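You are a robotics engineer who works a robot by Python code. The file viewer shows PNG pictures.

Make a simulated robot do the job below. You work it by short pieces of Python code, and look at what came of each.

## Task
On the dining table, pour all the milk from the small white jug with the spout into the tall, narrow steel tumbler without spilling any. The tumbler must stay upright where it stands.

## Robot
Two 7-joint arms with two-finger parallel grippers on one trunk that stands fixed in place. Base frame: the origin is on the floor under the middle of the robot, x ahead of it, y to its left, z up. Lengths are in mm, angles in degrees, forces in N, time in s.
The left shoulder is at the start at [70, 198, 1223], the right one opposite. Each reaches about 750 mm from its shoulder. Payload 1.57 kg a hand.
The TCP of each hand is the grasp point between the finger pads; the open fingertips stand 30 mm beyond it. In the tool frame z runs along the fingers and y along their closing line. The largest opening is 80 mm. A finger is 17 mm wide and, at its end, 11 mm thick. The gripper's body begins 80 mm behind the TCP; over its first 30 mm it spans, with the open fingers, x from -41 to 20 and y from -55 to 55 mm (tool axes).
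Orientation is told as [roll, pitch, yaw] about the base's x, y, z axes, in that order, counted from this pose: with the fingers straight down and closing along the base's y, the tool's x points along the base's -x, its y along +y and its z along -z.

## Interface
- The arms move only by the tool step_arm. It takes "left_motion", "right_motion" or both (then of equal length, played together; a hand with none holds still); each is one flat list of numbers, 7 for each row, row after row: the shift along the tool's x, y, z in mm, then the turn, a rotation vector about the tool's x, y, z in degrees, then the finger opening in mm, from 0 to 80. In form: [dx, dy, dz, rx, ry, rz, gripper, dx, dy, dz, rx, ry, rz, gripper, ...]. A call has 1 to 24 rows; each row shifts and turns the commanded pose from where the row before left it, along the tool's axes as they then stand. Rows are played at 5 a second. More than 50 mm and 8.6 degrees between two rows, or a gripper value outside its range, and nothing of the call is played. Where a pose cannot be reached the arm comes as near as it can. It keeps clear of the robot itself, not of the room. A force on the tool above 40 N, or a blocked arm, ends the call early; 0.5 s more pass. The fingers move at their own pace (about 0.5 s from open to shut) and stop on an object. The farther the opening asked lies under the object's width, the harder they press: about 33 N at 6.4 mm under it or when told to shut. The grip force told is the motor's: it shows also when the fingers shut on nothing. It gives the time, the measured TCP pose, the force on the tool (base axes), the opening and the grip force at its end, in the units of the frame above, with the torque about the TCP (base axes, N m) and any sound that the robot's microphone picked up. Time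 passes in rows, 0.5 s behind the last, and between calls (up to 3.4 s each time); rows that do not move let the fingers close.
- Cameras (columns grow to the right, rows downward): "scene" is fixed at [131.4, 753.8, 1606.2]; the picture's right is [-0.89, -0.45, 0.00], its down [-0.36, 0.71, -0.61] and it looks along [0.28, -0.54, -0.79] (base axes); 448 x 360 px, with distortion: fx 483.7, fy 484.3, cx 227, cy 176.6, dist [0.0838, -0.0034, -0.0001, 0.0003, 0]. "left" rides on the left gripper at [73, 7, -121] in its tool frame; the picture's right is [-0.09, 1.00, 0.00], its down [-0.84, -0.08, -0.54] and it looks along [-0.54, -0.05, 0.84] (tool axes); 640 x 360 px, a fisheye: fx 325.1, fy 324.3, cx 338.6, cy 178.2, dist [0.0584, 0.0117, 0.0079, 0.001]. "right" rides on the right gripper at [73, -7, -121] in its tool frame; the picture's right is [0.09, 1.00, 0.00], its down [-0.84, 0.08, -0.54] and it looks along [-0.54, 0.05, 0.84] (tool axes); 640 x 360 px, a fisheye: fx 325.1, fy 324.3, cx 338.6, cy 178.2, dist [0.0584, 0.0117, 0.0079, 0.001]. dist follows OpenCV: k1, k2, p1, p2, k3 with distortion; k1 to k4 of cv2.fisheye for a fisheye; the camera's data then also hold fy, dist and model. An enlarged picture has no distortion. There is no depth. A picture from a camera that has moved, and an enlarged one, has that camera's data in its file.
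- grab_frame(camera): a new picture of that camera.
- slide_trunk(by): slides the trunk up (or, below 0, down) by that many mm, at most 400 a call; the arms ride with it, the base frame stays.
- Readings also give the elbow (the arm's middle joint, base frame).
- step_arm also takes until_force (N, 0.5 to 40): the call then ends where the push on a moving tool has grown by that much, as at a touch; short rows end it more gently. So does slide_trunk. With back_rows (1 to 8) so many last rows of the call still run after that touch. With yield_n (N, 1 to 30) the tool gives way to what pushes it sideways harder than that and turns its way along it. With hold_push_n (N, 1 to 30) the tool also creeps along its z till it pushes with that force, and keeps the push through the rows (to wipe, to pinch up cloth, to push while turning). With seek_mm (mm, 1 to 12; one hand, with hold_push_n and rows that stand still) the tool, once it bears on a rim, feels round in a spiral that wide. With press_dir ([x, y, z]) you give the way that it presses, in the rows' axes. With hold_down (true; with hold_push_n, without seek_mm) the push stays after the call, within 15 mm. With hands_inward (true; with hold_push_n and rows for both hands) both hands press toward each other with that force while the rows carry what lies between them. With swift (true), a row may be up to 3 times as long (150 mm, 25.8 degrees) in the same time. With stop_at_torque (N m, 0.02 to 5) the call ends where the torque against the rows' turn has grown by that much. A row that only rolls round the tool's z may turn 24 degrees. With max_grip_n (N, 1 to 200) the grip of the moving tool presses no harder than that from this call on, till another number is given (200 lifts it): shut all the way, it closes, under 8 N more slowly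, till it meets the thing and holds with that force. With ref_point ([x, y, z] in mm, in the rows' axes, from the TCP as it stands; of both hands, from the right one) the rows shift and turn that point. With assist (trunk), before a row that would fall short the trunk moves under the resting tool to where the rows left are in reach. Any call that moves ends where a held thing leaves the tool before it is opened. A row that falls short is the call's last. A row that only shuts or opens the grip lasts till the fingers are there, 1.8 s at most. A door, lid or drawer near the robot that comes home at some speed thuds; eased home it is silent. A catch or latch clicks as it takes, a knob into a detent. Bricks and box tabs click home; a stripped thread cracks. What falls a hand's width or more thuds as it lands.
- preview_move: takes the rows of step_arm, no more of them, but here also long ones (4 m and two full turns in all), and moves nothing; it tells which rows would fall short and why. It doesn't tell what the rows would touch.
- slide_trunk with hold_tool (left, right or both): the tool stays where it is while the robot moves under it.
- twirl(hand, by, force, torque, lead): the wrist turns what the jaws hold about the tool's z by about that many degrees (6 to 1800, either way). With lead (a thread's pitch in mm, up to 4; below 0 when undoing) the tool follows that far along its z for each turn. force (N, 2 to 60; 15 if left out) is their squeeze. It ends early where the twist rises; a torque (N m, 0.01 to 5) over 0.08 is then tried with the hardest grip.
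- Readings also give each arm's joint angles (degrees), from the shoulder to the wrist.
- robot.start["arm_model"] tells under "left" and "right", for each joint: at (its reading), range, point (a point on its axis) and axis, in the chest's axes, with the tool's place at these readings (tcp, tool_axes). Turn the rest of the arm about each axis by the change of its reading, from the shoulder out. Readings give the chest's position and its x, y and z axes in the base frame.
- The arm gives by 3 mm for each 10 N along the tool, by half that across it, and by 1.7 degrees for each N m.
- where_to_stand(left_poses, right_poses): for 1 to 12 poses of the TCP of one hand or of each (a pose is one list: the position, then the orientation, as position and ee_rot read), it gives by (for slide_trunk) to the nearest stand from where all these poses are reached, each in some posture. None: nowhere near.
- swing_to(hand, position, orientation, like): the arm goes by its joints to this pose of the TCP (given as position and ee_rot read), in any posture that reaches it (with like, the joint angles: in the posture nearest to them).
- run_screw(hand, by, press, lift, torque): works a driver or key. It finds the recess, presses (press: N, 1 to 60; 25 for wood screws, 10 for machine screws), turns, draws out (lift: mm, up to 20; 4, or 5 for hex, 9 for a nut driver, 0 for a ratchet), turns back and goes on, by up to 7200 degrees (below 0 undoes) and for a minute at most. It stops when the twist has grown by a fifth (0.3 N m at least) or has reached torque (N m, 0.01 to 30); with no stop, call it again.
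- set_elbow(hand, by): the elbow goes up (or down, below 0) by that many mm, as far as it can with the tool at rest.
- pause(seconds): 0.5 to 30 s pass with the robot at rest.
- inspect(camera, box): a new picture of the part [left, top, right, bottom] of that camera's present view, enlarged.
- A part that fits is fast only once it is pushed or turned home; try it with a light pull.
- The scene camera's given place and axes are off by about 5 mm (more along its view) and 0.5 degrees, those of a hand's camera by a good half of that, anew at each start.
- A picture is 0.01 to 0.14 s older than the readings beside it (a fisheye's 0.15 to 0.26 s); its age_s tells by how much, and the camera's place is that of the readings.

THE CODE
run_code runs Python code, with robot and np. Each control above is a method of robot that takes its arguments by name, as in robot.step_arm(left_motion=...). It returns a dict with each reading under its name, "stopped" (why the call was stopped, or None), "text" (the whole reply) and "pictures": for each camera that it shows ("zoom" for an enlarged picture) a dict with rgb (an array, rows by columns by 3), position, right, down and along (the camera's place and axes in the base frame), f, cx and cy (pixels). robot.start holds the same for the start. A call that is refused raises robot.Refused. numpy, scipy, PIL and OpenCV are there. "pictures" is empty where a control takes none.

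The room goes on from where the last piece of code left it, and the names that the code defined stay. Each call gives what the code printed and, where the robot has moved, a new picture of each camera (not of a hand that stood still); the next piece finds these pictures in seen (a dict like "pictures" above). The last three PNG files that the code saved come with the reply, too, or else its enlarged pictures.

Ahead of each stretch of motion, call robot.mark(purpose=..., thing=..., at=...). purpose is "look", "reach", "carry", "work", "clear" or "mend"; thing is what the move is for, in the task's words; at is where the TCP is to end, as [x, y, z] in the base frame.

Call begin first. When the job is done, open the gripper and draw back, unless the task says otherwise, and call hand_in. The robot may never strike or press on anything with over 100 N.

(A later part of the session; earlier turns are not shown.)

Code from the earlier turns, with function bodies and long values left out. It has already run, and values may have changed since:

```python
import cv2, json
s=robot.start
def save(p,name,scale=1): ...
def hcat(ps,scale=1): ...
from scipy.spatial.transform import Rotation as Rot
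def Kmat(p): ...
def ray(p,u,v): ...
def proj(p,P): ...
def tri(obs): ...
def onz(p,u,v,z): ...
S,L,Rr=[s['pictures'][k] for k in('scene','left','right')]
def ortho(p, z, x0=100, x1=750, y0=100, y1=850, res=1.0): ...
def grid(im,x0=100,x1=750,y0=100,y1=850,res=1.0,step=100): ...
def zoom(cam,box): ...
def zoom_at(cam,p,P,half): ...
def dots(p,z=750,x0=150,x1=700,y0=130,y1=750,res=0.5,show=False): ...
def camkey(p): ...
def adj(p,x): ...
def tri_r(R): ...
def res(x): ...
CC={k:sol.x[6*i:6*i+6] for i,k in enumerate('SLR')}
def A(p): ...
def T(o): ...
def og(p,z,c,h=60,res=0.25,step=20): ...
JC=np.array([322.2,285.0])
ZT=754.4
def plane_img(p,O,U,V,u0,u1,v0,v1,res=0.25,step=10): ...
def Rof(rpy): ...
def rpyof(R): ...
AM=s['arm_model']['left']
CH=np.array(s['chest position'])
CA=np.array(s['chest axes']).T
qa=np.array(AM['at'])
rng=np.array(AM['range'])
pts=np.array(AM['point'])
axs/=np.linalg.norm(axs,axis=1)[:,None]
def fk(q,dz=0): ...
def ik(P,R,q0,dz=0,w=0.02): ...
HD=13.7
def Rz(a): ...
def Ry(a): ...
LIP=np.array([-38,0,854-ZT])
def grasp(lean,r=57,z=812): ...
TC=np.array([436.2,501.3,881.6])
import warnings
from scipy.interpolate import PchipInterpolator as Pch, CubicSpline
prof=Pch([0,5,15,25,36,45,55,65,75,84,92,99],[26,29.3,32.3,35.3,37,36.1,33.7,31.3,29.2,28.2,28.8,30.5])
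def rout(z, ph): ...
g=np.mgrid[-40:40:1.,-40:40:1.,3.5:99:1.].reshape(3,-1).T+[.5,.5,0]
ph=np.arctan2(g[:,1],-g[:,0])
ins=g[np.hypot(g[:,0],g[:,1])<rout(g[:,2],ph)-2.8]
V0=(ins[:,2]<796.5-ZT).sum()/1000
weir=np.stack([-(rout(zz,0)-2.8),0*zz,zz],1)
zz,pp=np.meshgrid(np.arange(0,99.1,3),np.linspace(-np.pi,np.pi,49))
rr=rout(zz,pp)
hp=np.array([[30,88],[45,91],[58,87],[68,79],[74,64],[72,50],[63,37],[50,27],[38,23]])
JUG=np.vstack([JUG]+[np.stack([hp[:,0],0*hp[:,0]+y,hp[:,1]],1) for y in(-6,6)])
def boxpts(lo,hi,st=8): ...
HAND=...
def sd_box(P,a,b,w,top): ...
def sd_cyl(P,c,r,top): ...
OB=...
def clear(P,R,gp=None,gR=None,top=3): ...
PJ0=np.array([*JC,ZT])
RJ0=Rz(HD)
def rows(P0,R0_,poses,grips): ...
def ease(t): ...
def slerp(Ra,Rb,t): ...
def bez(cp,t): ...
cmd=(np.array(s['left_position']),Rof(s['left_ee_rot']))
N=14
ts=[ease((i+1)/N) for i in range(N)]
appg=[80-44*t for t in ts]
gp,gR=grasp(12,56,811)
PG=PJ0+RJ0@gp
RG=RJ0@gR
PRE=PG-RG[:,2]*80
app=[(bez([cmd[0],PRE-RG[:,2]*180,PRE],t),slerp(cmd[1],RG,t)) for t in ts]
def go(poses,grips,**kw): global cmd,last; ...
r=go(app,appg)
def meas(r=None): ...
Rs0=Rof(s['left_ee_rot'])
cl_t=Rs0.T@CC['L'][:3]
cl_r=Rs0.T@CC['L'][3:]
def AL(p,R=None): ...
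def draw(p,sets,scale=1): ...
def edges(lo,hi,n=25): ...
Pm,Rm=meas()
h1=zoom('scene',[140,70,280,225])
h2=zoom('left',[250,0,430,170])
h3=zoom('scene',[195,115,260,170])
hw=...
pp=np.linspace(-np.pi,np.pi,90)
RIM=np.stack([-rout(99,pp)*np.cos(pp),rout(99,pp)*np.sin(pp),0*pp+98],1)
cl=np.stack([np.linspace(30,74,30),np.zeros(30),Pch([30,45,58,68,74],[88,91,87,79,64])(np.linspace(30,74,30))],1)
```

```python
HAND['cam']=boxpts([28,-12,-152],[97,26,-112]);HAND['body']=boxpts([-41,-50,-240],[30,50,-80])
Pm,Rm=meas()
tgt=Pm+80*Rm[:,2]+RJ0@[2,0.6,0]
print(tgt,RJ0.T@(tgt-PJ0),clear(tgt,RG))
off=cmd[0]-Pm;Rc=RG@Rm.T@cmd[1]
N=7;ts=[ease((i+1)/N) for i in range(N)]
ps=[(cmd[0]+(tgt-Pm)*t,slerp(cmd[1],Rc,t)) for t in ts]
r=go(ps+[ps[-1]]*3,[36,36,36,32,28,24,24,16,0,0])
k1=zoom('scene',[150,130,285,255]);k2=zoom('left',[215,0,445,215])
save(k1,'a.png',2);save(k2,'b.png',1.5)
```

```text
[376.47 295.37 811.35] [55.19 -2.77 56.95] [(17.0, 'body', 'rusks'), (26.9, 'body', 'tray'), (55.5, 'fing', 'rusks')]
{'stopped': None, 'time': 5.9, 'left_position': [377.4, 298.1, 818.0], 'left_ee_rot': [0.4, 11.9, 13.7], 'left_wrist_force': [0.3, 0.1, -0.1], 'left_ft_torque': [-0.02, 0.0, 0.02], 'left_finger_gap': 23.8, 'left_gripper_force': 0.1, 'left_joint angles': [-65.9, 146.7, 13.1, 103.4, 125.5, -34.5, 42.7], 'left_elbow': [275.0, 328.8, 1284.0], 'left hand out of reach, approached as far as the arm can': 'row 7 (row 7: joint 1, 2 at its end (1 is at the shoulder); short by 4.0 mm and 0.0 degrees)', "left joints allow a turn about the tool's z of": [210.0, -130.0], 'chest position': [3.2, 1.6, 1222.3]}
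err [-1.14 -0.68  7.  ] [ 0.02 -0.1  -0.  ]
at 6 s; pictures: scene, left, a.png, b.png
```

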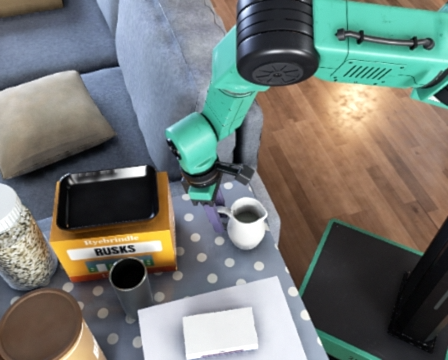

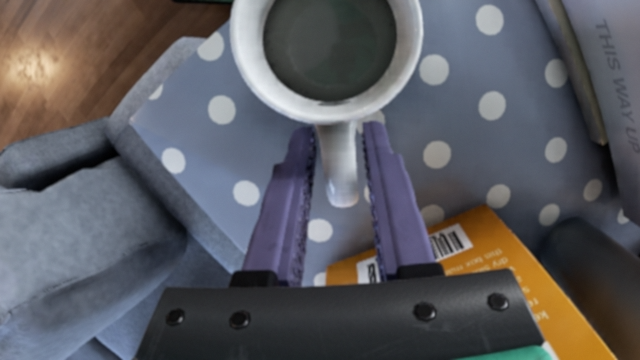

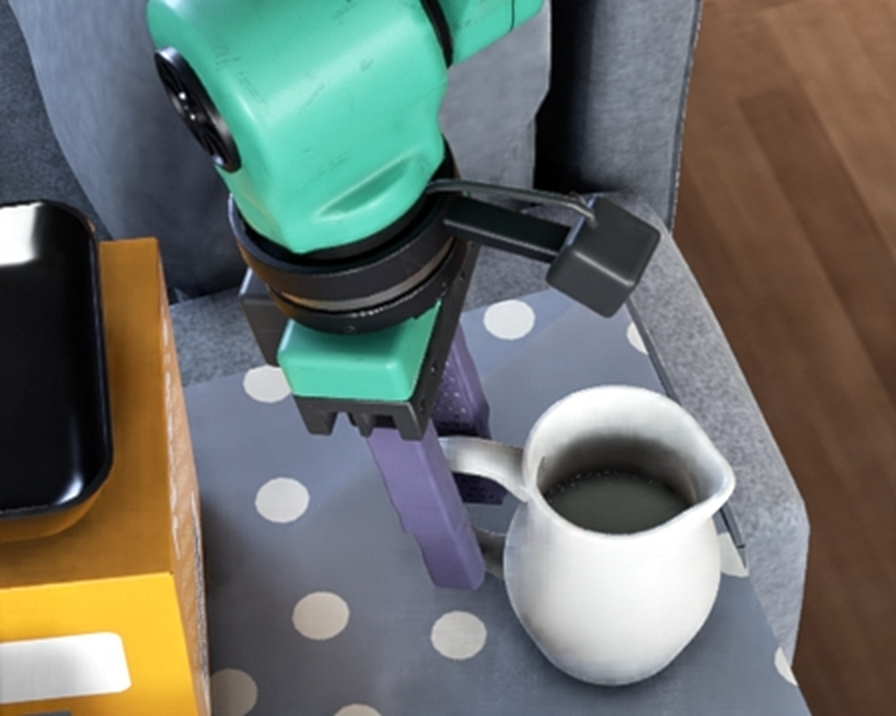

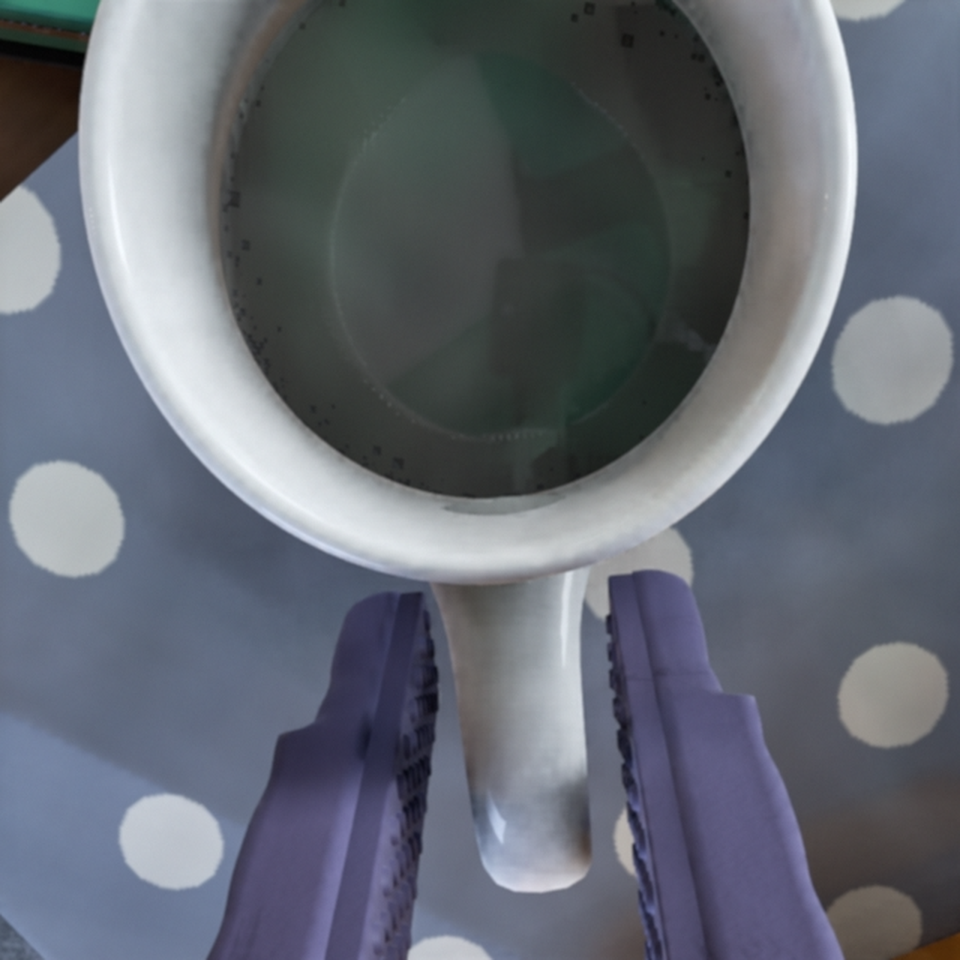

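```python
def fkJ(q,dz=0):
    R=np.eye(3);t=np.zeros(3);Jp=[];Ax=[]
    for i in range(7):
        Jp.append(R@pts[i]+t);Ax.append(R@axs[i])
        Ri=cv2.Rodrigues(axs[i]*np.radians(q[i]-qa[i]))[0]
        t=t+R@(pts[i]-Ri@pts[i]);R=R@Ri
    p=R@AM['tcp']+t;Ax=np.array(Ax);Jp=np.array(Jp)
    J=np.vstack([CA@np.cross(Ax,p-Jp).T/1000,CA@Ax.T])
    return CA@p+CH+[0,0,dz],CA@R@np.array(AM['tool_axes']).T,J
def track(q,poses,dz=0,sub=4):
    q=np.array(q,float);out=[];P0,R0_,_=fkJ(q,dz if np.isscalar(dz) else dz[0])
    for n,(P,R) in enumerate(poses):
        d=dz if np.isscalar(dz) else dz[n]
        for k in range(1,sub+1):
            Pt=P0+(P-P0)*k/sub;Rt=slerp(R0_,R,k/sub)
            for it in range(4):
                p,r,J=fkJ(q,d);e=np.r_[(Pt-p)/1000,Rot.from_matrix(Rt@r.T).as_rotvec()]
                for rep in range(3):
                    dq=np.degrees(J.T@np.linalg.solve(J@J.T+1e-5*np.eye(6),e))
                    bad=((q+dq<rng[:,0])&(q<=rng[:,0]+1e-6))|((q+dq>rng[:,1])&(q>=rng[:,1]-1e-6))
                    if not bad.any(): break
                    J[:,bad]=0
                q=np.clip(q+dq,rng[:,0],rng[:,1])
        p,r,J=fkJ(q,d);out.append((q.copy(),np.linalg.norm(P-p)));P0,R0_=P,R
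    return out
o=track(qa,app+ps);print(o[13],o[-1])
def pourpose(th,h,x=9,hd=33):
    Rj=Rz(hd)@Ry(-th);Pj=TC+Rz(hd)@[x,0,h]-Rj@LIP
    return Pj+Rj@gp,Rj@gR
qn=np.array(last['left_joint angles'])
keys=[(PG+[-10,0,130],RG),(np.array([430,430,1030.]),Rz(25)@Ry(-10)@gR)]+[pourpose(*k) for k in [(30,100),(45,50),(55,20),(70,12),(80,10),(90,10),(105,10),(120,10)]]
for dz in (-60,-100,-140,-180,-220):
    q1=track(qn,[(PG,RG)]*10,np.linspace(0,dz,10))[-1][0];print('dz',dz,q1)
    for q,e in track(q1,keys,dz,8): print('   ',q.round(0),round(e,1),fk(q,dz)[2][3].round(0))
```

```text
(array([-57.4 , 129.71,  23.97, 107.89, 113.19, -54.89,  47.26]), np.float64(1.224444715065716e-12)) (array([-66.  , 147.  ,  12.56, 103.27, 126.21, -34.03,  41.96]), np.float64(9.882244756142017))
dz -60 [-54.54 145.37  10.56 109.01 129.08 -39.49  40.54]
    [-26. 143.   6. 119. 137. -57.  38.] 0.0 [ 182.  348. 1333.]
    [-21. 137.   1.  92. 137. -71.  27.] 0.0 [ 161.  369. 1325.]
    [-53. 133.  16.  55. 132. -56.  20.] 0.0 [ 227.  376. 1249.]
    [-38. 139. -12.  85. 121. -19.  42.] 0.0 [ 207.  366. 1292.]
    [-29. 123. -18.  96.  47. -18.  98.] 0.0 [ 156.  413. 1265.]
    [ -1. 105. -36. 103.   8. -32. 113.] 0.0 [  93.  446. 1210.]
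    [  9. 104. -50. 105. -15. -38. 132.] 0.0 [  82.  447. 1207.]
    [ 11. 104. -56. 106. -30. -48. 144.] 0.0 [  79.  448. 1204.]
    [  9. 100. -61. 105. -45. -67. 153.] 0.0 [  81.  450. 1183.]
    [  7.  91. -63.  98. -57. -83. 155.] 0.0 [  85.  450. 1144.]
dz -100 [-45.7  144.14   9.27 112.69 131.02 -44.55  39.79]
    [-19. 143.   7. 118. 140. -64.  37.] 0.0 [ 162.  349. 1304.]
    [-18. 138.   3.  89. 138. -77.  27.] 0.0 [ 154.  365. 1293.]
    [-49. 135.  16.  52. 133. -61.  18.] 0.0 [ 225.  372. 1221.]
    [-32. 138. -10.  85. 121. -27.  39.] 0.0 [ 189.  371. 1265.]
    [-26. 136. -26.  98.  54.  -9. 102.] 0.0 [ 167.  383. 1267.]
    [  2. 112. -37. 107.  15. -30. 112.] 0.0 [  90.  437. 1203.]
    [ 15. 110. -52. 109.  -8. -36. 127.] 0.0 [  71.  442. 1189.]
    [ 20. 109. -60. 111. -25. -45. 140.] 0.0 [  64.  444. 1184.]
    [ 19. 106. -67. 111. -42. -63. 150.] 0.0 [  66.  447. 1168.]
    [ 17.  98. -70. 106. -54. -81. 154.] 0.0 [  76.  451. 1136.]
dz -140 [-37.37 143.25   8.48 115.05 133.55 -50.27  38.76]
    [-14. 143.   8. 116. 143. -71.  36.] 0.0 [ 145.  348. 1272.]
    [-16. 139.   6.  84. 140. -84.  25.] 0.0 [ 151.  360. 1259.]
    [-48. 137.  18.  47. 133. -68.  16.] 0.0 [ 228.  365. 1189.]
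    [-26. 137.  -8.  83. 122. -34.  35.] 0.0 [ 175.  372. 1234.]
    [-24. 147. -28. 100.  79.  -5.  85.] 0.0 [ 175.  349. 1257.]
    [  7. 117. -37. 109.  26. -30. 104.] 0.0 [  81.  430. 1185.]
    [ 21. 113. -52. 113.   2. -35. 118.] 0.0 [  58.  438. 1162.]
    [ 29. 113. -63. 115. -18. -42. 132.] 0.0 [  46.  440. 1154.]
    [ 31. 111. -72. 115. -39. -58. 146.] 0.0 [  45.  443. 1142.]
    [ 29. 105. -77. 112. -52. -77. 152.] 0.0 [  58.  448. 1118.]
dz -180 [-29.75 142.7    8.26 116.1  136.4  -56.52  37.66]
    [-10. 143.  10. 113. 146. -78.  35.] 0.0 [ 131.  345. 1239.]
    [-16. 141.   9.  78. 141. -91.  24.] 0.0 [ 152.  354. 1225.]
    [-51. 140.  22.  35. 134. -76.  12.] 0.0 [ 240.  353. 1148.]
    [-23. 138.  -6.  80. 125. -41.  32.] 0.0 [ 167.  369. 1201.]
    [-19. 147. -22.  98. 109. -15.  55.] 0.0 [ 160.  346. 1227.]
    [  6. 125. -35. 111.  35. -27. 102.] 0.0 [  79.  413. 1176.]
    [ 22. 118. -48. 115.  11. -34. 112.] 0.0 [  50.  430. 1142.]
    [ 33. 116. -61. 118. -10. -40. 124.] 0.0 [  33.  434. 1126.]
    [ 38. 115. -72. 119. -34. -54. 140.] 0.0 [  26.  437. 1112.]
    [ 37. 110. -79. 116. -50. -72. 149.] 0.0 [  38.  444. 1095.]
dz -220 [-23.06 142.49   8.65 115.87 139.4  -63.13  36.6 ]
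    [ -7. 144.  12. 109. 149. -85.  34.] 0.0 [ 122.  342. 1204.]
    [-18. 143.  13.  69. 142. -98.  22.] 0.0 [ 159.  345. 1189.]
    [-55. 134.  58.  34. 103. -88.  16.] 8.0 [ 234.  365. 1100.]
    [-40. 109.  49.  78.  83. -73.  37.] 0.0 [ 149.  429. 1070.]
    [-37.  96.  47.  95.  66. -68.  46.] 0.0 [ 113.  446. 1030.]
    [-36.  82.  47. 110.  43. -64.  54.] 0.0 [ 76. 450. 980.]
    [-37.  74.  46. 117.  28. -59.  58.] 0.0 [ 54. 445. 951.]
    [-38.  66.  44. 122.  11. -53.  64.] 0.0 [ 34. 436. 924.]
    [-35.  53.  36. 124. -18. -43.  75.] 0.0 [ 11. 410. 879.]
    [-24.  33.  31. 119. -54. -25.  88.] 0.0 [ 10. 349. 810.]
at 6 s; pictures: none, as the robot has not moved
```

```python
HP=34.
hof=Pch([30,38,46,52,58,70,90,120],[92,58,28,15,11,9,8,8]);xof=Pch([30,46,58,80,100,120],[10,13,13,12,9,6])
def pp_(th): return pourpose(th,float(hof(th)),float(xof(th)),HP)
def carry_path(P0,N=22):
    # smooth curve through TCP waypoints: position, heading, tilt
    W=np.array([[*P0,HD,0],[374,312,925,HD+1,2],[398,392,995,20,12],[470,500,1018,30,27],[*pp_(38)[0],HP,38],[*pp_(46)[0],HP,46]])
    d=np.r_[0,np.cumsum(np.linalg.norm(np.diff(W[:,:3],axis=0),axis=1)+3*np.diff(W[:,4]))];cs=CubicSpline(d/d[-1],W,bc_type='natural')
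    return [(w[:3],Rz(w[3])@Ry(-w[4])@gR) for w in cs([ease((i+1)/N) for i in range(N)])]
lift=[(PG+[0,0,40*ease((i+1)/5)],RG) for i in range(5)]
car=carry_path(lift[-1][0])
pour=[pp_(th) for th in np.arange(48,119,2.)]
for p in car: print(p[0].round(0),rpyof(p[1]).round(0),clear(*p,gp,gR))
for th in (46,50,54,58,62,70,80,90,100,110,118): print(th,clear(*pp_(th),gp,gR))
for dz in (-10,-30,-60,-90):
    q1=track(qn,[(PG,RG)]*10,np.linspace(0,dz,10))[-1][0]
    o=track(q1,lift+car+pour,dz,2);Q=np.array([q for q,e in o])
    print('dz',dz,'maxerr',max(e for q,e in o).round(1),'min|q6|',abs(Q[:,5]).min().round(1),'max step',abs(np.diff(Q,axis=0)).max(0).round(1))
    print(Q[20::4].round(0))
```

```text
[376. 299. 854.] [-0. 12. 14.] [(29.8, 'body', 'rusks'), (33.7, 'body', 'tray'), (58.4, 'fing', 'rusks')]
[376. 299. 864.] [ 0. 12. 14.] [(35.8, 'body', 'tray'), (37.9, 'body', 'rusks'), (60.6, 'fing', 'rusks')]
[375. 301. 879.] [ 0. 11. 14.] [(40.7, 'body', 'tray'), (51.7, 'body', 'rusks'), (63.6, 'fing', 'rusks')]
[374. 304. 899.] [ 0. 11. 14.] [(52.9, 'body', 'tray'), (66.6, 'fing', 'rusks'), (70.3, 'jug', 'rusks')]
[374. 310. 920.] [ 0. 10. 15.] [(67.5, 'fing', 'rusks'), (69.7, 'jug', 'rusks'), (70.2, 'body', 'tray')]
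[375. 321. 942.] [ 0.  9. 15.] [(63.5, 'fing', 'rusks'), (69.8, 'jug', 'rusks'), (74.0, 'fing', 'tray')]
[379. 338. 961.] [ 0.  7. 16.] [(56.9, 'fing', 'rusks'), (63.6, 'fing', 'tray'), (68.4, 'jug', 'rusks')]
[386. 360. 977.] [-0.  4. 18.] [(50.2, 'fing', 'tray'), (54.6, 'fing', 'rusks'), (59.4, 'jug', 'tray')]
[395. 385. 991.] [ 0.  1. 19.] [(43.4, 'fing', 'tray'), (50.8, 'jug', 'tray'), (52.4, 'jug', 'rusks')]
[ 406.  410. 1004.] [ 0. -3. 22.] [(37.4, 'jug', 'tray'), (44.1, 'jug', 'rusks'), (45.3, 'fing', 'tray')]
[ 420.  433. 1014.] [ 0. -6. 24.] [(25.7, 'jug', 'tray'), (45.0, 'jug', 'rusks'), (53.7, 'fing', 'tray')]
[ 435.  457. 1021.] [  0. -10.  26.] [(22.1, 'jug', 'tray'), (41.2, 'jug', 'rusks'), (59.6, 'fing', 'tray')]
[ 453.  480. 1022.] [  0. -13.  28.] [(26.0, 'jug', 'tray'), (42.7, 'jug', 'rusks'), (57.9, 'jug', 'tumb')]
[ 472.  503. 1017.] [  0. -15.  30.] [(27.6, 'jug', 'tray'), (40.5, 'jug', 'rusks'), (47.2, 'jug', 'tumb')]
[ 493.  525. 1006.] [  0. -17.  32.] [(28.6, 'jug', 'tray'), (35.0, 'jug', 'tumb'), (36.2, 'jug', 'rusks')]
[510. 544. 993.] [ -0. -19.  33.] [(24.3, 'jug', 'tumb'), (28.7, 'jug', 'tray'), (32.3, 'jug', 'rusks')]
[522. 557. 979.] [ -0. -21.  34.] [(24.8, 'jug', 'tumb'), (29.1, 'fing', 'can'), (29.2, 'jug', 'can')]
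[529. 563. 968.] [  0. -25.  34.] [(23.6, 'jug', 'tumb'), (25.2, 'jug', 'can'), (27.1, 'fing', 'can')]
[530. 565. 959.] [  0. -28.  34.] [(21.9, 'jug', 'tumb'), (24.2, 'jug', 'can'), (26.5, 'fing', 'can')]
[528. 564. 953.] [  0. -31.  34.] [(19.1, 'jug', 'tumb'), (24.1, 'jug', 'can'), (26.6, 'fing', 'can')]
[527. 563. 949.] [  0. -33.  34.] [(16.5, 'jug', 'tumb'), (24.2, 'jug', 'can'), (26.6, 'jug', 'rusks')]
[527. 562. 947.] [  0. -34.  34.] [(15.5, 'jug', 'tumb'), (24.2, 'jug', 'can'), (26.6, 'jug', 'rusks')]
46 [(15.5, 'jug', 'tumb'), (24.2, 'jug', 'can'), (26.6, 'jug', 'rusks')]
50 [(11.6, 'jug', 'tumb'), (24.1, 'jug', 'can'), (26.6, 'jug', 'rusks')]
54 [(9.5, 'jug', 'tumb'), (24.1, 'jug', 'can'), (26.6, 'jug', 'rusks')]
58 [(9.0, 'jug', 'tumb'), (24.0, 'jug', 'can'), (26.6, 'jug', 'rusks')]
62 [(8.9, 'jug', 'tumb'), (24.0, 'jug', 'can'), (26.6, 'jug', 'rusks')]
70 [(7.9, 'jug', 'tumb'), (24.1, 'jug', 'can'), (26.7, 'fing', 'can')]
80 [(7.3, 'jug', 'tumb'), (24.5, 'jug', 'can'), (26.7, 'fing', 'can')]
90 [(7.1, 'jug', 'tumb'), (25.6, 'jug', 'can'), (27.2, 'fing', 'can')]
100 [(7.2, 'jug', 'tumb'), (27.5, 'jug', 'can'), (31.8, 'fing', 'can')]
110 [(7.3, 'jug', 'tumb'), (26.7, 'cam', 'white'), (30.3, 'jug', 'can')]
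118 [(7.4, 'jug', 'tumb'), (12.8, 'cam', 'white'), (26.5, 'body', 'tray')]
dz -10 maxerr 17.2 min|q6| 1.0 max step [ 9.  21.1  7.8  9.1 67.1 10.8 43.8]
[[-46. 131.   5.  73. 127. -42.  29.]
 [-53. 138.  -6.  78. 122. -16.  44.]
 [-48. 126.  -9.  86.  54. -12.  99.]
 [-44. 109.  -1.  90.  28. -24. 105.]
 [-40.  97.   1.  94.  10. -31. 108.]
 [-37.  85.   3.  97.  -6. -36. 109.]
 [-36.  75.   5.  98. -23. -38. 112.]
 [-35.  67.   6.  97. -40. -40. 118.]
 [-35.  61.   6.  96. -57. -42. 127.]
 [-35.  58.   4.  93. -71. -47. 137.]
 [-33.  56.   1.  90. -82. -54. 145.]]
dz -30 maxerr 77.9 min|q6| 1.1 max step [43.7 27.3 30.1 12.5 59.5 11.6 58.8]
[[-43. 132.   5.  73. 127. -45.  28.]
 [-49. 137.  -6.  79. 121. -18.  42.]
 [-56. 147. -16.  75. 164.  -6.  12.]
 [-54. 147. -19.  82. 164.   8.  12.]
 [-52. 147. -23.  89. 164.  22.  12.]
 [-49. 147. -27.  97. 164.  37.  11.]
 [-46. 147. -31. 105. 164.  51.   9.]
 [-42. 147. -33. 114. 164.  64.   7.]
 [ 30.  96. -62. 115. 156.  60. -56.]
 [ 28.  94. -65. 116. 144.  70. -51.]
 [ 25.  90. -68. 115. 134.  80. -47.]]
dz -60 maxerr 0.1 min|q6| 0.3 max step [ 8.4  5.9  7.2  8.7 67.7  8.5 61.3]
[[-39. 132.   4.  73. 128. -49.  27.]
 [-43. 136.  -6.  80. 121. -23.  41.]
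 [-41. 140. -25.  89.  53.  -0. 113.]
 [-29. 121. -19.  95.  33. -18. 111.]
 [-16. 110. -25. 100.  15. -28. 115.]
 [ -3. 106. -37. 103.  -2. -34. 124.]
 [  3. 105. -46. 105. -18. -41. 137.]
 [  4. 105. -51. 106. -29. -50. 145.]
 [  3. 103. -54. 106. -37. -60. 150.]
 [  2.  99. -55. 105. -44. -69. 153.]
 [  1.  94. -56. 102. -51. -78. 154.]]
dz -90 maxerr 0.0 min|q6| 5.6 max step [ 8.3  9.5  5.9  8.5 38.1  8.1 27.7]
[[-36. 133.   5.  72. 129. -54.  26.]
 [-38. 136.  -6.  81. 121. -28.  39.]
 [-39. 147. -22.  92. 108.  -6.  62.]
 [-22. 122. -20.  98.  45. -21.  98.]
 [ -7. 111. -28. 103.  24. -30. 105.]
 [  6. 108. -42. 106.   5. -34. 117.]
 [ 13. 107. -52. 108. -12. -39. 130.]
 [ 16. 107. -58. 110. -25. -47. 140.]
 [ 16. 106. -62. 110. -35. -57. 147.]
 [ 15. 104. -64. 110. -42. -67. 150.]
 [ 13. 100. -66. 107. -49. -77. 153.]]
at 6 s; pictures: none, as the robot has not moved
```

```python
def elbow_sim(q,by,dz):
    q=np.array(q,float);P,R,_=fkJ(q,dz);z0=fk(q,dz)[2][3][2]
    for i in range(400):
        J=fkJ(q,dz)[2];n=np.linalg.svd(J)[2][-1]
        if (fk(q+n*.1,dz)[2][3][2]-fk(q,dz)[2][3][2])*by<0:n=-n
        q2=q+n
        if (q2<rng[:,0]+1).any() or (q2>rng[:,1]-1).any():
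            if (np.minimum(q2-rng[:,0],rng[:,1]-q2).min()<np.minimum(q-rng[:,0],rng[:,1]-q).min()): break
        q=track(q2,[(P,R)],dz,1)[0][0]
        if abs(fk(q,dz)[2][3][2]-z0)>=abs(by):break
    return q,fk(q,dz)[2][3][2]-z0
def rep(o,tag,show=False):
    Q=np.array([q for q,e in o])
    print(tag,'maxerr',max(e for q,e in o).round(1),'min|q6|',abs(Q[:,5]).min().round(1),'step',abs(np.diff(Q,axis=0)).max(0).round(0),'margin',np.minimum(Q-rng[:,0],rng[:,1]-Q).min(0).round(0))
    if show: print(Q[::4].round(0))
back=pour[::-1]+car[::-1]+lift[::-1]+[(PG,RG)]
for dz in (-10,-40,-70,-100,-130):
    q1=track(qn,[(PG,RG)]*10,np.linspace(0,dz,10))[-1][0]
    for idx in (0,5,13,27):
        path=lift+car+pour
        qq=track(q1,path[:idx],dz,2)[-1][0] if idx else q1
        q2,got=elbow_sim(qq,-150,dz)
        o=track(q2,path[idx:],dz,2);rep(o,f'dz {dz} at {idx} elbow {got:.0f} {q2.round(0)}')
```

```text
dz -10 at 0 elbow 0 [-66. 147.  13. 103. 127. -35.  41.] maxerr 17.2 min|q6| 1.0 step [ 9. 21.  8.  9. 67. 11. 44.] margin [  1.   0. 130.  27.  32.  57.  24.]
dz -10 at 5 elbow -49 [-65. 124.  29. 110. 104. -55.  52.] maxerr 22.1 min|q6| 28.4 step [10.  9.  8.  9.  9.  8.  9.] margin [  0.  23. 119.  24.  60.  16.   0.]
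dz -10 at 13 elbow -150 [-50.  96.  44. 119.  93. -85.  50.] maxerr 22.1 min|q6| 32.7 step [6. 9. 8. 9. 8. 7. 7.] margin [  0.  31. 100.  27.  70.  16.   0.]
dz -10 at 27 elbow -1 [-56. 146. -13.  79. 136.  -6.  38.] maxerr 10.4 min|q6| 13.9 step [ 1.  5.  3.  1. 30.  4. 24.] margin [ 18.  18. 140.  46.  78.  55.  24.]
dz -40 at 0 elbow -38 [-65. 128.  26. 109. 106. -51.  51.] maxerr 0.0 min|q6| 28.7 step [11.  4.  5.  9.  8.  6.  8.] margin [  2.  19. 122.  24.  55.  34.  27.]
dz -40 at 5 elbow -79 [-65. 116.  37. 114. 100. -65.  53.] maxerr 0.0 min|q6| 37.7 step [6. 6. 4. 9. 8. 7. 6.] margin [  2.  31. 104.  23.  64.  23.  23.]
dz -40 at 13 elbow -150 [-37.  96.  36. 119.  97. -89.  50.] maxerr 0.0 min|q6| 37.8 step [7. 6. 2. 9. 8. 7. 6.] margin [  8.  32. 109.  28.  67.  24.  26.]
dz -40 at 27 elbow -96 [-65. 103.  43.  84.  69. -44.  55.] maxerr 0.0 min|q6| 37.5 step [1. 6. 5. 2. 5. 6. 4.] margin [  0.  45. 105.  41. 100.  25.  11.]
dz -70 at 0 elbow -70 [-65. 118.  35. 113. 100. -62.  53.] maxerr 0.0 min|q6| 39.8 step [6. 5. 2. 9. 7. 7. 5.] margin [  2.  29. 106.  23.  60.  19.  33.]
dz -70 at 5 elbow -101 [-65. 111.  44. 116.  99. -73.  54.] maxerr 0.0 min|q6| 40.7 step [5. 5. 2. 9. 6. 6. 5.] margin [ 2. 35. 93. 23. 62. 18. 28.]
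dz -70 at 13 elbow -150 [-31.  97.  35. 118. 101. -93.  50.] maxerr 0.0 min|q6| 36.4 step [7. 6. 2. 9. 7. 7. 5.] margin [ 13.  32. 110.  28.  66.  20.  33.]
dz -70 at 27 elbow -111 [-64. 101.  49.  86.  69. -50.  51.] maxerr 0.0 min|q6| 40.5 step [1. 2. 3. 2. 5. 3. 3.] margin [ 0. 47. 98. 37. 99. 44. 25.]
dz -100 at 0 elbow -94 [-65. 112.  42. 115.  99. -71.  54.] maxerr 0.0 min|q6| 42.1 step [5. 5. 1. 8. 6. 6. 4.] margin [ 2. 34. 94. 23. 59. 14. 37.]
dz -100 at 5 elbow -120 [-65. 107.  51. 118. 100. -80.  54.] maxerr 0.0 min|q6| 42.5 step [4. 4. 2. 8. 6. 6. 4.] margin [ 1. 36. 85. 23. 60. 13. 33.]
dz -100 at 13 elbow -150 [-31.  98.  41. 117. 104. -98.  50.] maxerr 0.0 min|q6| 33.0 step [6. 5. 2. 8. 7. 7. 5.] margin [ 15.  32. 104.  30.  63.  15.  39.]
dz -100 at 27 elbow -120 [-65. 100.  56.  86.  70. -56.  48.] maxerr 0.0 min|q6| 42.5 step [1. 2. 2. 2. 4. 2. 3.] margin [ 0. 49. 91. 33. 95. 54. 32.]
dz -130 at 0 elbow -114 [-65. 109.  48. 118.  99. -78.  54.] maxerr 0.0 min|q6| 42.9 step [4. 4. 2. 8. 5. 6. 4.] margin [ 2. 34. 85. 23. 56. 10. 41.]
dz -130 at 5 elbow -133 [-65. 105.  57. 119. 101. -86.  55.] maxerr 0.0 min|q6| 43.7 step [4. 4. 2. 8. 5. 6. 4.] margin [ 0. 35. 79. 23. 57.  9. 38.]
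dz -130 at 13 elbow -150 [ -36.   99.   51.  115.  106. -103.   51.] maxerr 0.0 min|q6| 36.1 step [5. 4. 1. 8. 6. 6. 4.] margin [13. 33. 94. 29. 61. 11. 46.]
dz -130 at 27 elbow -125 [-65. 100.  62.  86.  71. -62.  46.] maxerr 0.0 min|q6| 43.7 step [1. 2. 1. 3. 4. 2. 3.] margin [ 0. 49. 86. 29. 96. 55. 38.]
at 6 s; pictures: none, as the robot has not moved
```

```python
print('sofa',T([(Rr,285,71),(L,201,113)]),T([(Rr,250,84),(L,162,134)]))
for dz,eb in ((-80,-55),(-100,-60),(-100,-75),(-120,-75)):
    q1=track(qn,[(PG,RG)]*10,np.linspace(0,dz,10))[-1][0]
    q2,got=elbow_sim(q1,eb,dz)
    o=track(q2,lift+car+pour+back,dz,2);rep(o,f'dz {dz} elbow {got:.0f} {q2.round(0)}',dz==-100 and eb==-60)
    E=np.array([fk(q,dz)[2][3] for q,e in o]);print('  elbow low',E[E[:,2].argmin()],'end',o[-1][0].round(0))
```

```text
sofa (array([531.18, -77.97, 479.19]), array([2.02, 2.02])) (array([ 521.3 , -130.41,  639.23]), array([2.44, 2.44]))
dz -80 elbow -56 [-58. 122.  27. 113. 105. -59.  52.] maxerr 0.0 min|q6| 13.5 step [10.  5.  4.  9. 13.  7. 13.] margin [  9.  23. 118.  23.  52.  21.  32.]
  elbow low [  9.65 299.02 920.81] end [-56. 124.  25. 113. 107. -57.  51.]
dz -100 elbow -60 [-53. 121.  26. 115. 106. -62.  52.] maxerr 156.2 min|q6| 2.6 step [12. 15. 11.  9. 18. 14. 23.] margin [14.  8. 86. 23.  0.  0.  0.]
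[[ -52.  121.   26.  115.  107.  -63.   52.]
 [ -45.  118.   26.  118.  109.  -69.   52.]
 [ -34.  114.   26.  120.  111.  -78.   52.]
 [ -16.  103.   23.  117.  107.  -93.   49.]
 [ -13.  102.   23.  102.   97.  -90.   42.]
 [ -40.  118.   29.   74.  104.  -67.   34.]
 [ -40.  112.   21.   83.   87.  -49.   46.]
 [ -33.  103.   16.   92.   68.  -46.   58.]
 [ -27.   91.   15.   99.   48.  -49.   63.]
 [ -27.   79.   18.  105.   31.  -51.   65.]
 [ -28.   70.   21.  109.   16.  -50.   67.]
 [ -29.   61.   21.  112.    0.  -46.   71.]
 [ -29.   52.   21.  112.  -15.  -42.   74.]
 [ -27.   42.   21.  112.  -33.  -35.   79.]
 [ -23.   28.   24.  109.  -53.  -23.   85.]
 [  -1.   -7.   44.  106.  -82.   11.   80.]
 [   3.  -12.   47.  105.  -77.   16.   70.]
 [   0.   -4.   50.  108. -120.   19.  120.]
 [  11.   -7.   58.  111. -140.   35.  130.]
 [  19.   -6.   60.  111. -153.   47.  137.]
 [  25.   -3.   60.  109. -164.   57.  141.]
 [  15.   17.   48.  104. -164.   64.  166.]
 [  17.   26.   43.   97. -164.   71.  172.]
 [  23.   31.   40.   88. -164.   78.  172.]
 [  30.   37.   35.   78. -164.   83.  172.]
 [  38.   42.   28.   67. -164.   87.  172.]
 [  60.   48.   11.   47. -164.   96.  172.]
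 [  57.   48.   12.   61. -160.  115.  172.]
 [  65.   57.  -20.   49. -135.  115.  172.]
 [  46.   40.   -3.   54. -151.  115.  172.]
 [  24.   26.   15.   73. -164.  115.  172.]
 [  17.   24.   17.   80. -164.  115.  172.]]
  elbow low [ 71.93 214.43 872.68] end [  15.   23.   18.   82. -164.  115.  172.]
dz -100 elbow -76 [-57. 117.  32. 115. 103. -66.  53.] maxerr 0.0 min|q6| 26.7 step [7. 5. 2. 8. 7. 7. 6.] margin [  9.  29. 109.  23.  55.  16.  39.]
  elbow low [ -8.58 350.08 938.28] end [-55. 118.  30. 115. 104. -64.  52.]
dz -120 elbow -75 [-52. 117.  30. 117. 106. -68.  52.] maxerr 0.0 min|q6| 8.9 step [ 8.  6.  4.  8. 14.  7. 19.] margin [ 15.  28. 112.  24.  51.  15.  44.]
  elbow low [ 22.44 275.85 868.89] end [-49. 119.  27. 117. 107. -66.  52.]
at 6 s; pictures: none, as the robot has not moved
```

```python
for dz in (-55,-70,-85):
    q1=track(qn,[(PG,RG)]*10,np.linspace(0,dz,10))[-1][0]
    for eb in (dz+30,dz+20,dz+10,dz):
        q2,got=elbow_sim(q1,eb,dz)
        o=track(q2,lift+car+pour+back,dz,2);rep(o,f'dz {dz} elbow {got:.0f} {q2[:3].round(0)} end {o[-1][0][:3].round(0)}')
```

```text
dz -55 elbow -25 [-58. 133.  19.] end [-60. 130.  22.] maxerr 0.0 min|q6| 22.1 step [11.  4.  8.  9. 10.  7.  8.] margin [ 6. 15. 87. 24. 46. 33. 18.]
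dz -55 elbow -36 [-60. 129.  23.] end [ 20.  60. -36.] maxerr 1.9 min|q6| 9.2 step [11. 11.  9.  9. 17.  6. 19.] margin [  7.  19. 111.  23.  51.   7.  26.]
dz -55 elbow -46 [-62. 125.  27.] end [-61. 127.  25.] maxerr 0.0 min|q6| 21.9 step [11.  5.  5.  9.  8.  7.  8.] margin [  4.  20. 120.  23.  54.  25.  29.]
dz -55 elbow -54 [-65. 123.  30.] end [-63. 125.  28.] maxerr 0.0 min|q6| 33.8 step [9. 6. 3. 9. 8. 7. 6.] margin [  2.  22. 115.  23.  57.  22.  30.]
dz -70 elbow -41 [-57. 127.  23.] end [ 21.  61. -34.] maxerr 0.0 min|q6| 34.3 step [11.  7. 13.  9.  8.  6. 10.] margin [10. 21. 81. 23. 51.  4. 18.]
dz -70 elbow -51 [-59. 124.  27.] end [-58. 126.  24.] maxerr 0.0 min|q6| 15.0 step [10.  5.  4.  9. 11.  7. 12.] margin [  7.  21. 119.  23.  53.  23.  30.]
dz -70 elbow -60 [-62. 121.  30.] end [-60. 123.  28.] maxerr 0.0 min|q6| 29.4 step [9. 6. 3. 9. 8. 7. 6.] margin [  5.  24. 114.  23.  56.  20.  33.]
dz -70 elbow -70 [-65. 118.  35.] end [-63. 120.  32.] maxerr 0.0 min|q6| 39.3 step [7. 5. 2. 9. 7. 7. 5.] margin [  2.  27. 106.  23.  59.  19.  33.]
dz -85 elbow -56 [-56. 122.  26.] end [-55. 124.  24.] maxerr 0.0 min|q6| 4.4 step [10. 10.  6.  9. 17. 10. 26.] margin [ 11.  23. 113.  23.  52.  21.  32.]
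dz -85 elbow -66 [-59. 119.  31.] end [-57. 121.  28.] maxerr 0.0 min|q6| 25.6 step [8. 5. 3. 9. 8. 7. 7.] margin [  8.  26. 113.  23.  55.  18.  36.]
dz -85 elbow -76 [-62. 117.  35.] end [-61. 118.  33.] maxerr 0.0 min|q6| 36.4 step [7. 5. 2. 8. 7. 7. 5.] margin [  5.  29. 104.  23.  58.  17.  36.]
dz -85 elbow -83 [-65. 115.  38.] end [-63. 116.  36.] maxerr 0.0 min|q6| 41.1 step [6. 5. 2. 8. 7. 7. 5.] margin [ 2. 31. 99. 23. 59. 17. 35.]
at 6 s; pictures: none, as the robot has not moved
```

```python
def show(r): print({k:r[k] for k in r if k.startswith('left') or k in('time','stopped','chest position','right_position')})
robot.mark(purpose='reach',thing='small white jug',at=PG.round(1).tolist())
last=robot.slide_trunk(by=-85,hold_tool='left');show(last)
if last['stopped'] is None and np.linalg.norm(meas()[0][:2]-[377.4,298.1])<3:
    DZ=last['chest position'][2]-1222.3
    q2,got=elbow_sim(last['left_joint angles'],-150,DZ);print('possible',got,q2)
    last=robot.set_elbow(hand='left',by=float(round(got+10)));show(last)
k2=zoom('left',[215,0,445,215]);save(k2,'b.png',1.5)
```

```text
{'stopped': None, 'time': 7.6, 'left_position': [376.9, 297.7, 818.1], 'left_ee_rot': [0.3, 11.8, 13.8], 'left_wrist_force': [-0.5, 0.1, -0.1], 'left_ft_torque': [-0.02, 0.0, 0.0], 'left_finger_gap': 23.8, 'left_gripper_force': 0.0, 'left_joint angles': [-46.6, 143.8, 9.3, 113.4, 129.0, -43.4, 41.5], 'left_elbow': [236.2, 341.5, 1258.9], 'right_position': [387.3, 52.0, 1107.4], 'chest position': [2.4, 1.9, 1139.1]}
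possible -91.63793173966565 [-64.98 112.73  40.62 115.92  97.85 -69.17  54.6 ]
{'stopped': None, 'time': 8.9, 'left_position': [377.0, 297.3, 818.1], 'left_ee_rot': [0.3, 11.8, 13.8], 'left_wrist_force': [0.6, -0.8, 0.0], 'left_ft_torque': [0.01, 0.02, 0.0], 'left_finger_gap': 23.8, 'left_gripper_force': 0.1, 'left_joint angles': [-59.4, 116.4, 33.5, 115.5, 101.1, -65.7, 53.9], 'left_elbow': [188.8, 415.9, 1183.6], 'right_position': [387.9, 51.0, 1107.3], 'chest position': [2.6, 1.7, 1138.6]}
at 9 s; pictures: scene, right, b.png
```

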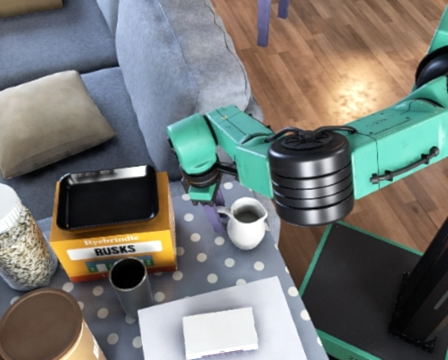

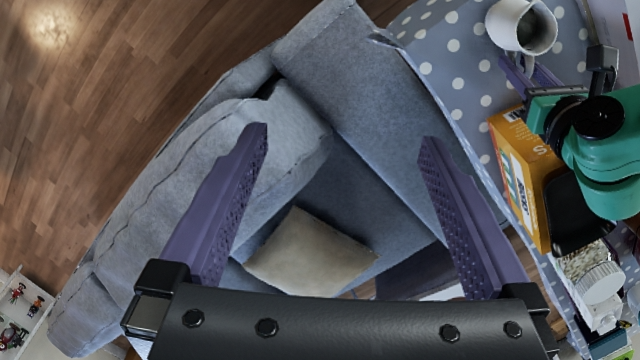

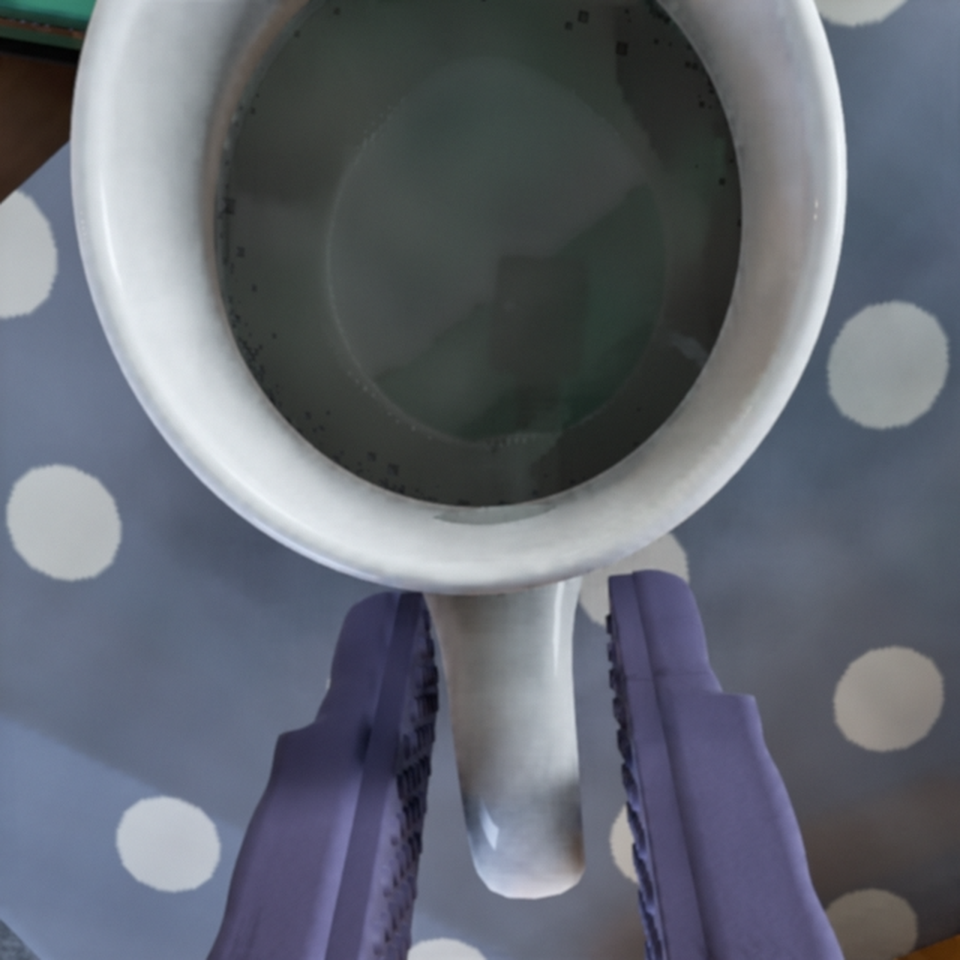

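```python
cmd=meas();P1=cmd[0]+RJ0@[0,-0.6,-7.5];R1=RG
ps=[(cmd[0]+(P1-cmd[0])*t,slerp(cmd[1],R1,t)) for t in (.6,1,1,1,1,1)]
r=go(ps,[24,24,16,0,0,0])
k1=zoom('scene',[190,175,285,255]);k2=zoom('left',[215,0,445,215]);k3=zoom('right',[475,0,570,95])
save(k1,'a.png',2);save(hcat([k2,k3]),'b.png')
```

```text
{'stopped': None, 'time': 10.8, 'left_position': [378.3, 295.9, 811.5], 'left_ee_rot': [0.3, 11.9, 13.8], 'left_wrist_force': [1.2, 0.8, 3.5], 'left_mean force': [1.06, 0.06, 2.53], 'left_ft_torque': [0.03, -0.05, -0.04], 'left_finger_gap': 12.4, 'left_gripper_force': 33.6, 'left_joint angles': [-59.4, 118.8, 31.4, 114.5, 102.3, -62.9, 53.4], 'left_elbow': [197.5, 408.8, 1187.0], "left joints allow a turn about the tool's z of": [220.0, -120.0], 'chest position': [2.4, 0.8, 1138.5]}
err [ 1.16 -0.82  0.9 ] [ 0.31 -0.03  0.04]
at 11 s; pictures: scene, left, a.png, b.png
```

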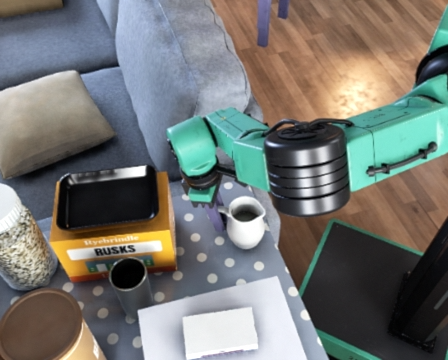

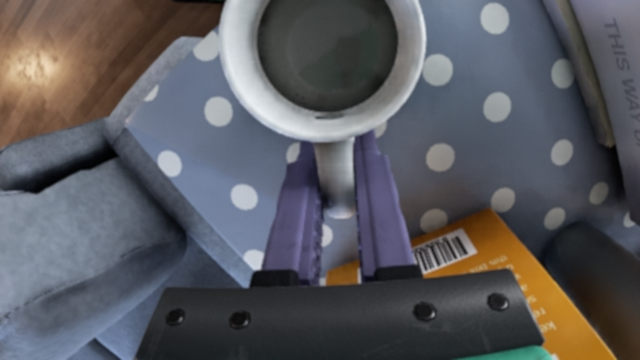

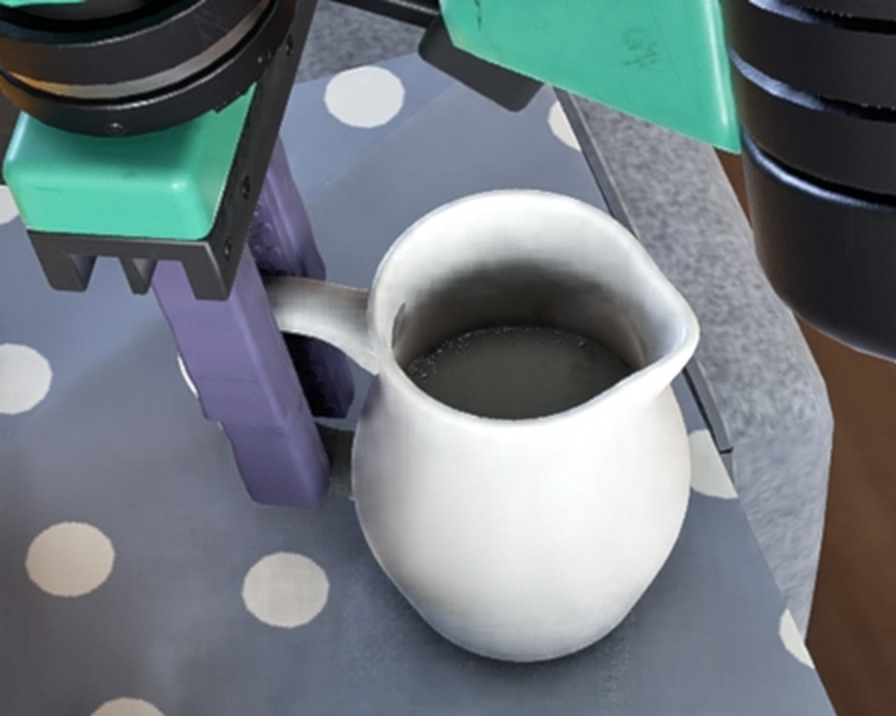

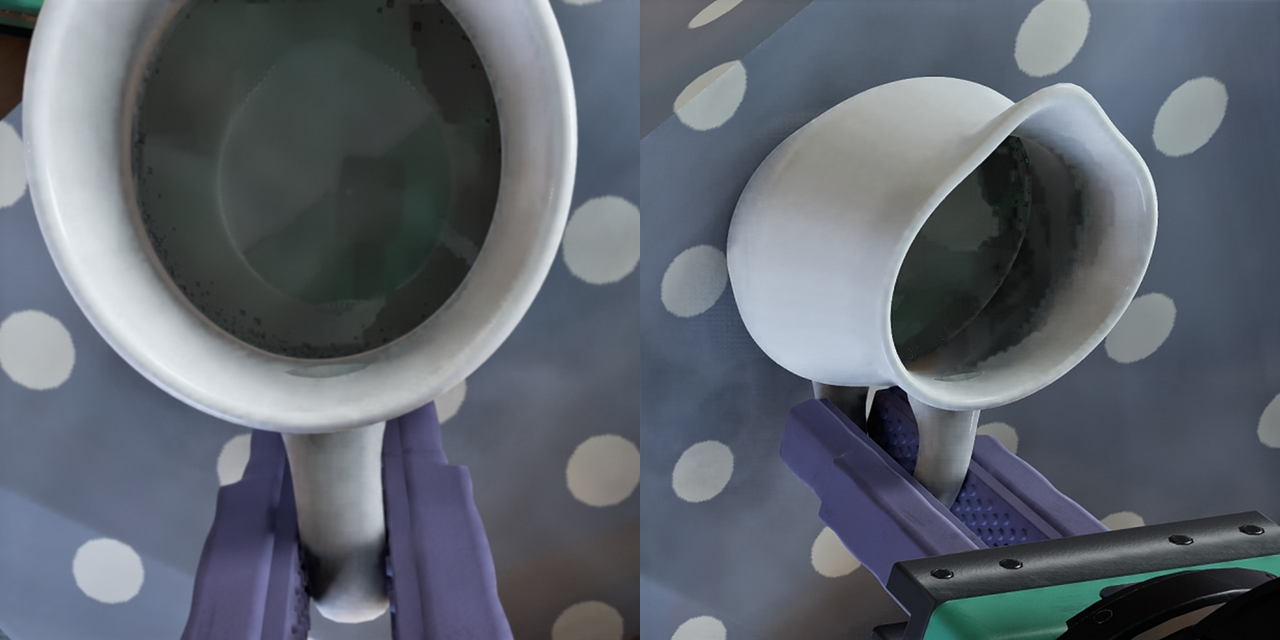

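```python
PGm,RGm=meas();cmdG=cmd;ref_in=k2;ref_sc=k1
robot.mark(purpose='carry',thing='small white jug',at=pp_(42)[0].round(1).tolist())
ps=[(cmd[0]+[0,0,50*ease((i+1)/6)],cmd[1]) for i in range(6)]
r=go(ps,0)
k1=zoom('scene',[190,160,285,240]);k2=zoom('left',[215,0,445,215]);k3=zoom('right',[495,0,590,95])
save(k1,'a.png',2);save(hcat([k2,(k2['rgb']//2+ref_in['rgb']//2),k3]),'b.png')
```

```text
{'stopped': None, 'time': 12.6, 'left_position': [378.7, 296.5, 860.1], 'left_ee_rot': [0.0, 12.1, 13.6], 'left_wrist_force': [-0.6, -0.7, -3.8], 'left_ft_torque': [0.04, -0.15, -0.02], 'left_finger_gap': 12.4, 'left_gripper_force': 33.1, 'left_joint angles': [-46.5, 117.4, 27.5, 118.0, 107.7, -69.1, 52.3], 'left_elbow': [177.1, 413.5, 1207.3], "left joints allow a turn about the tool's z of": [220.0, -130.0], 'chest position': [3.0, 1.8, 1137.4]}
err [ 1.56 -0.22 -0.5 ] [-0.02  0.1  -0.1 ]
at 13 s; pictures: scene, left, a.png, b.png
```

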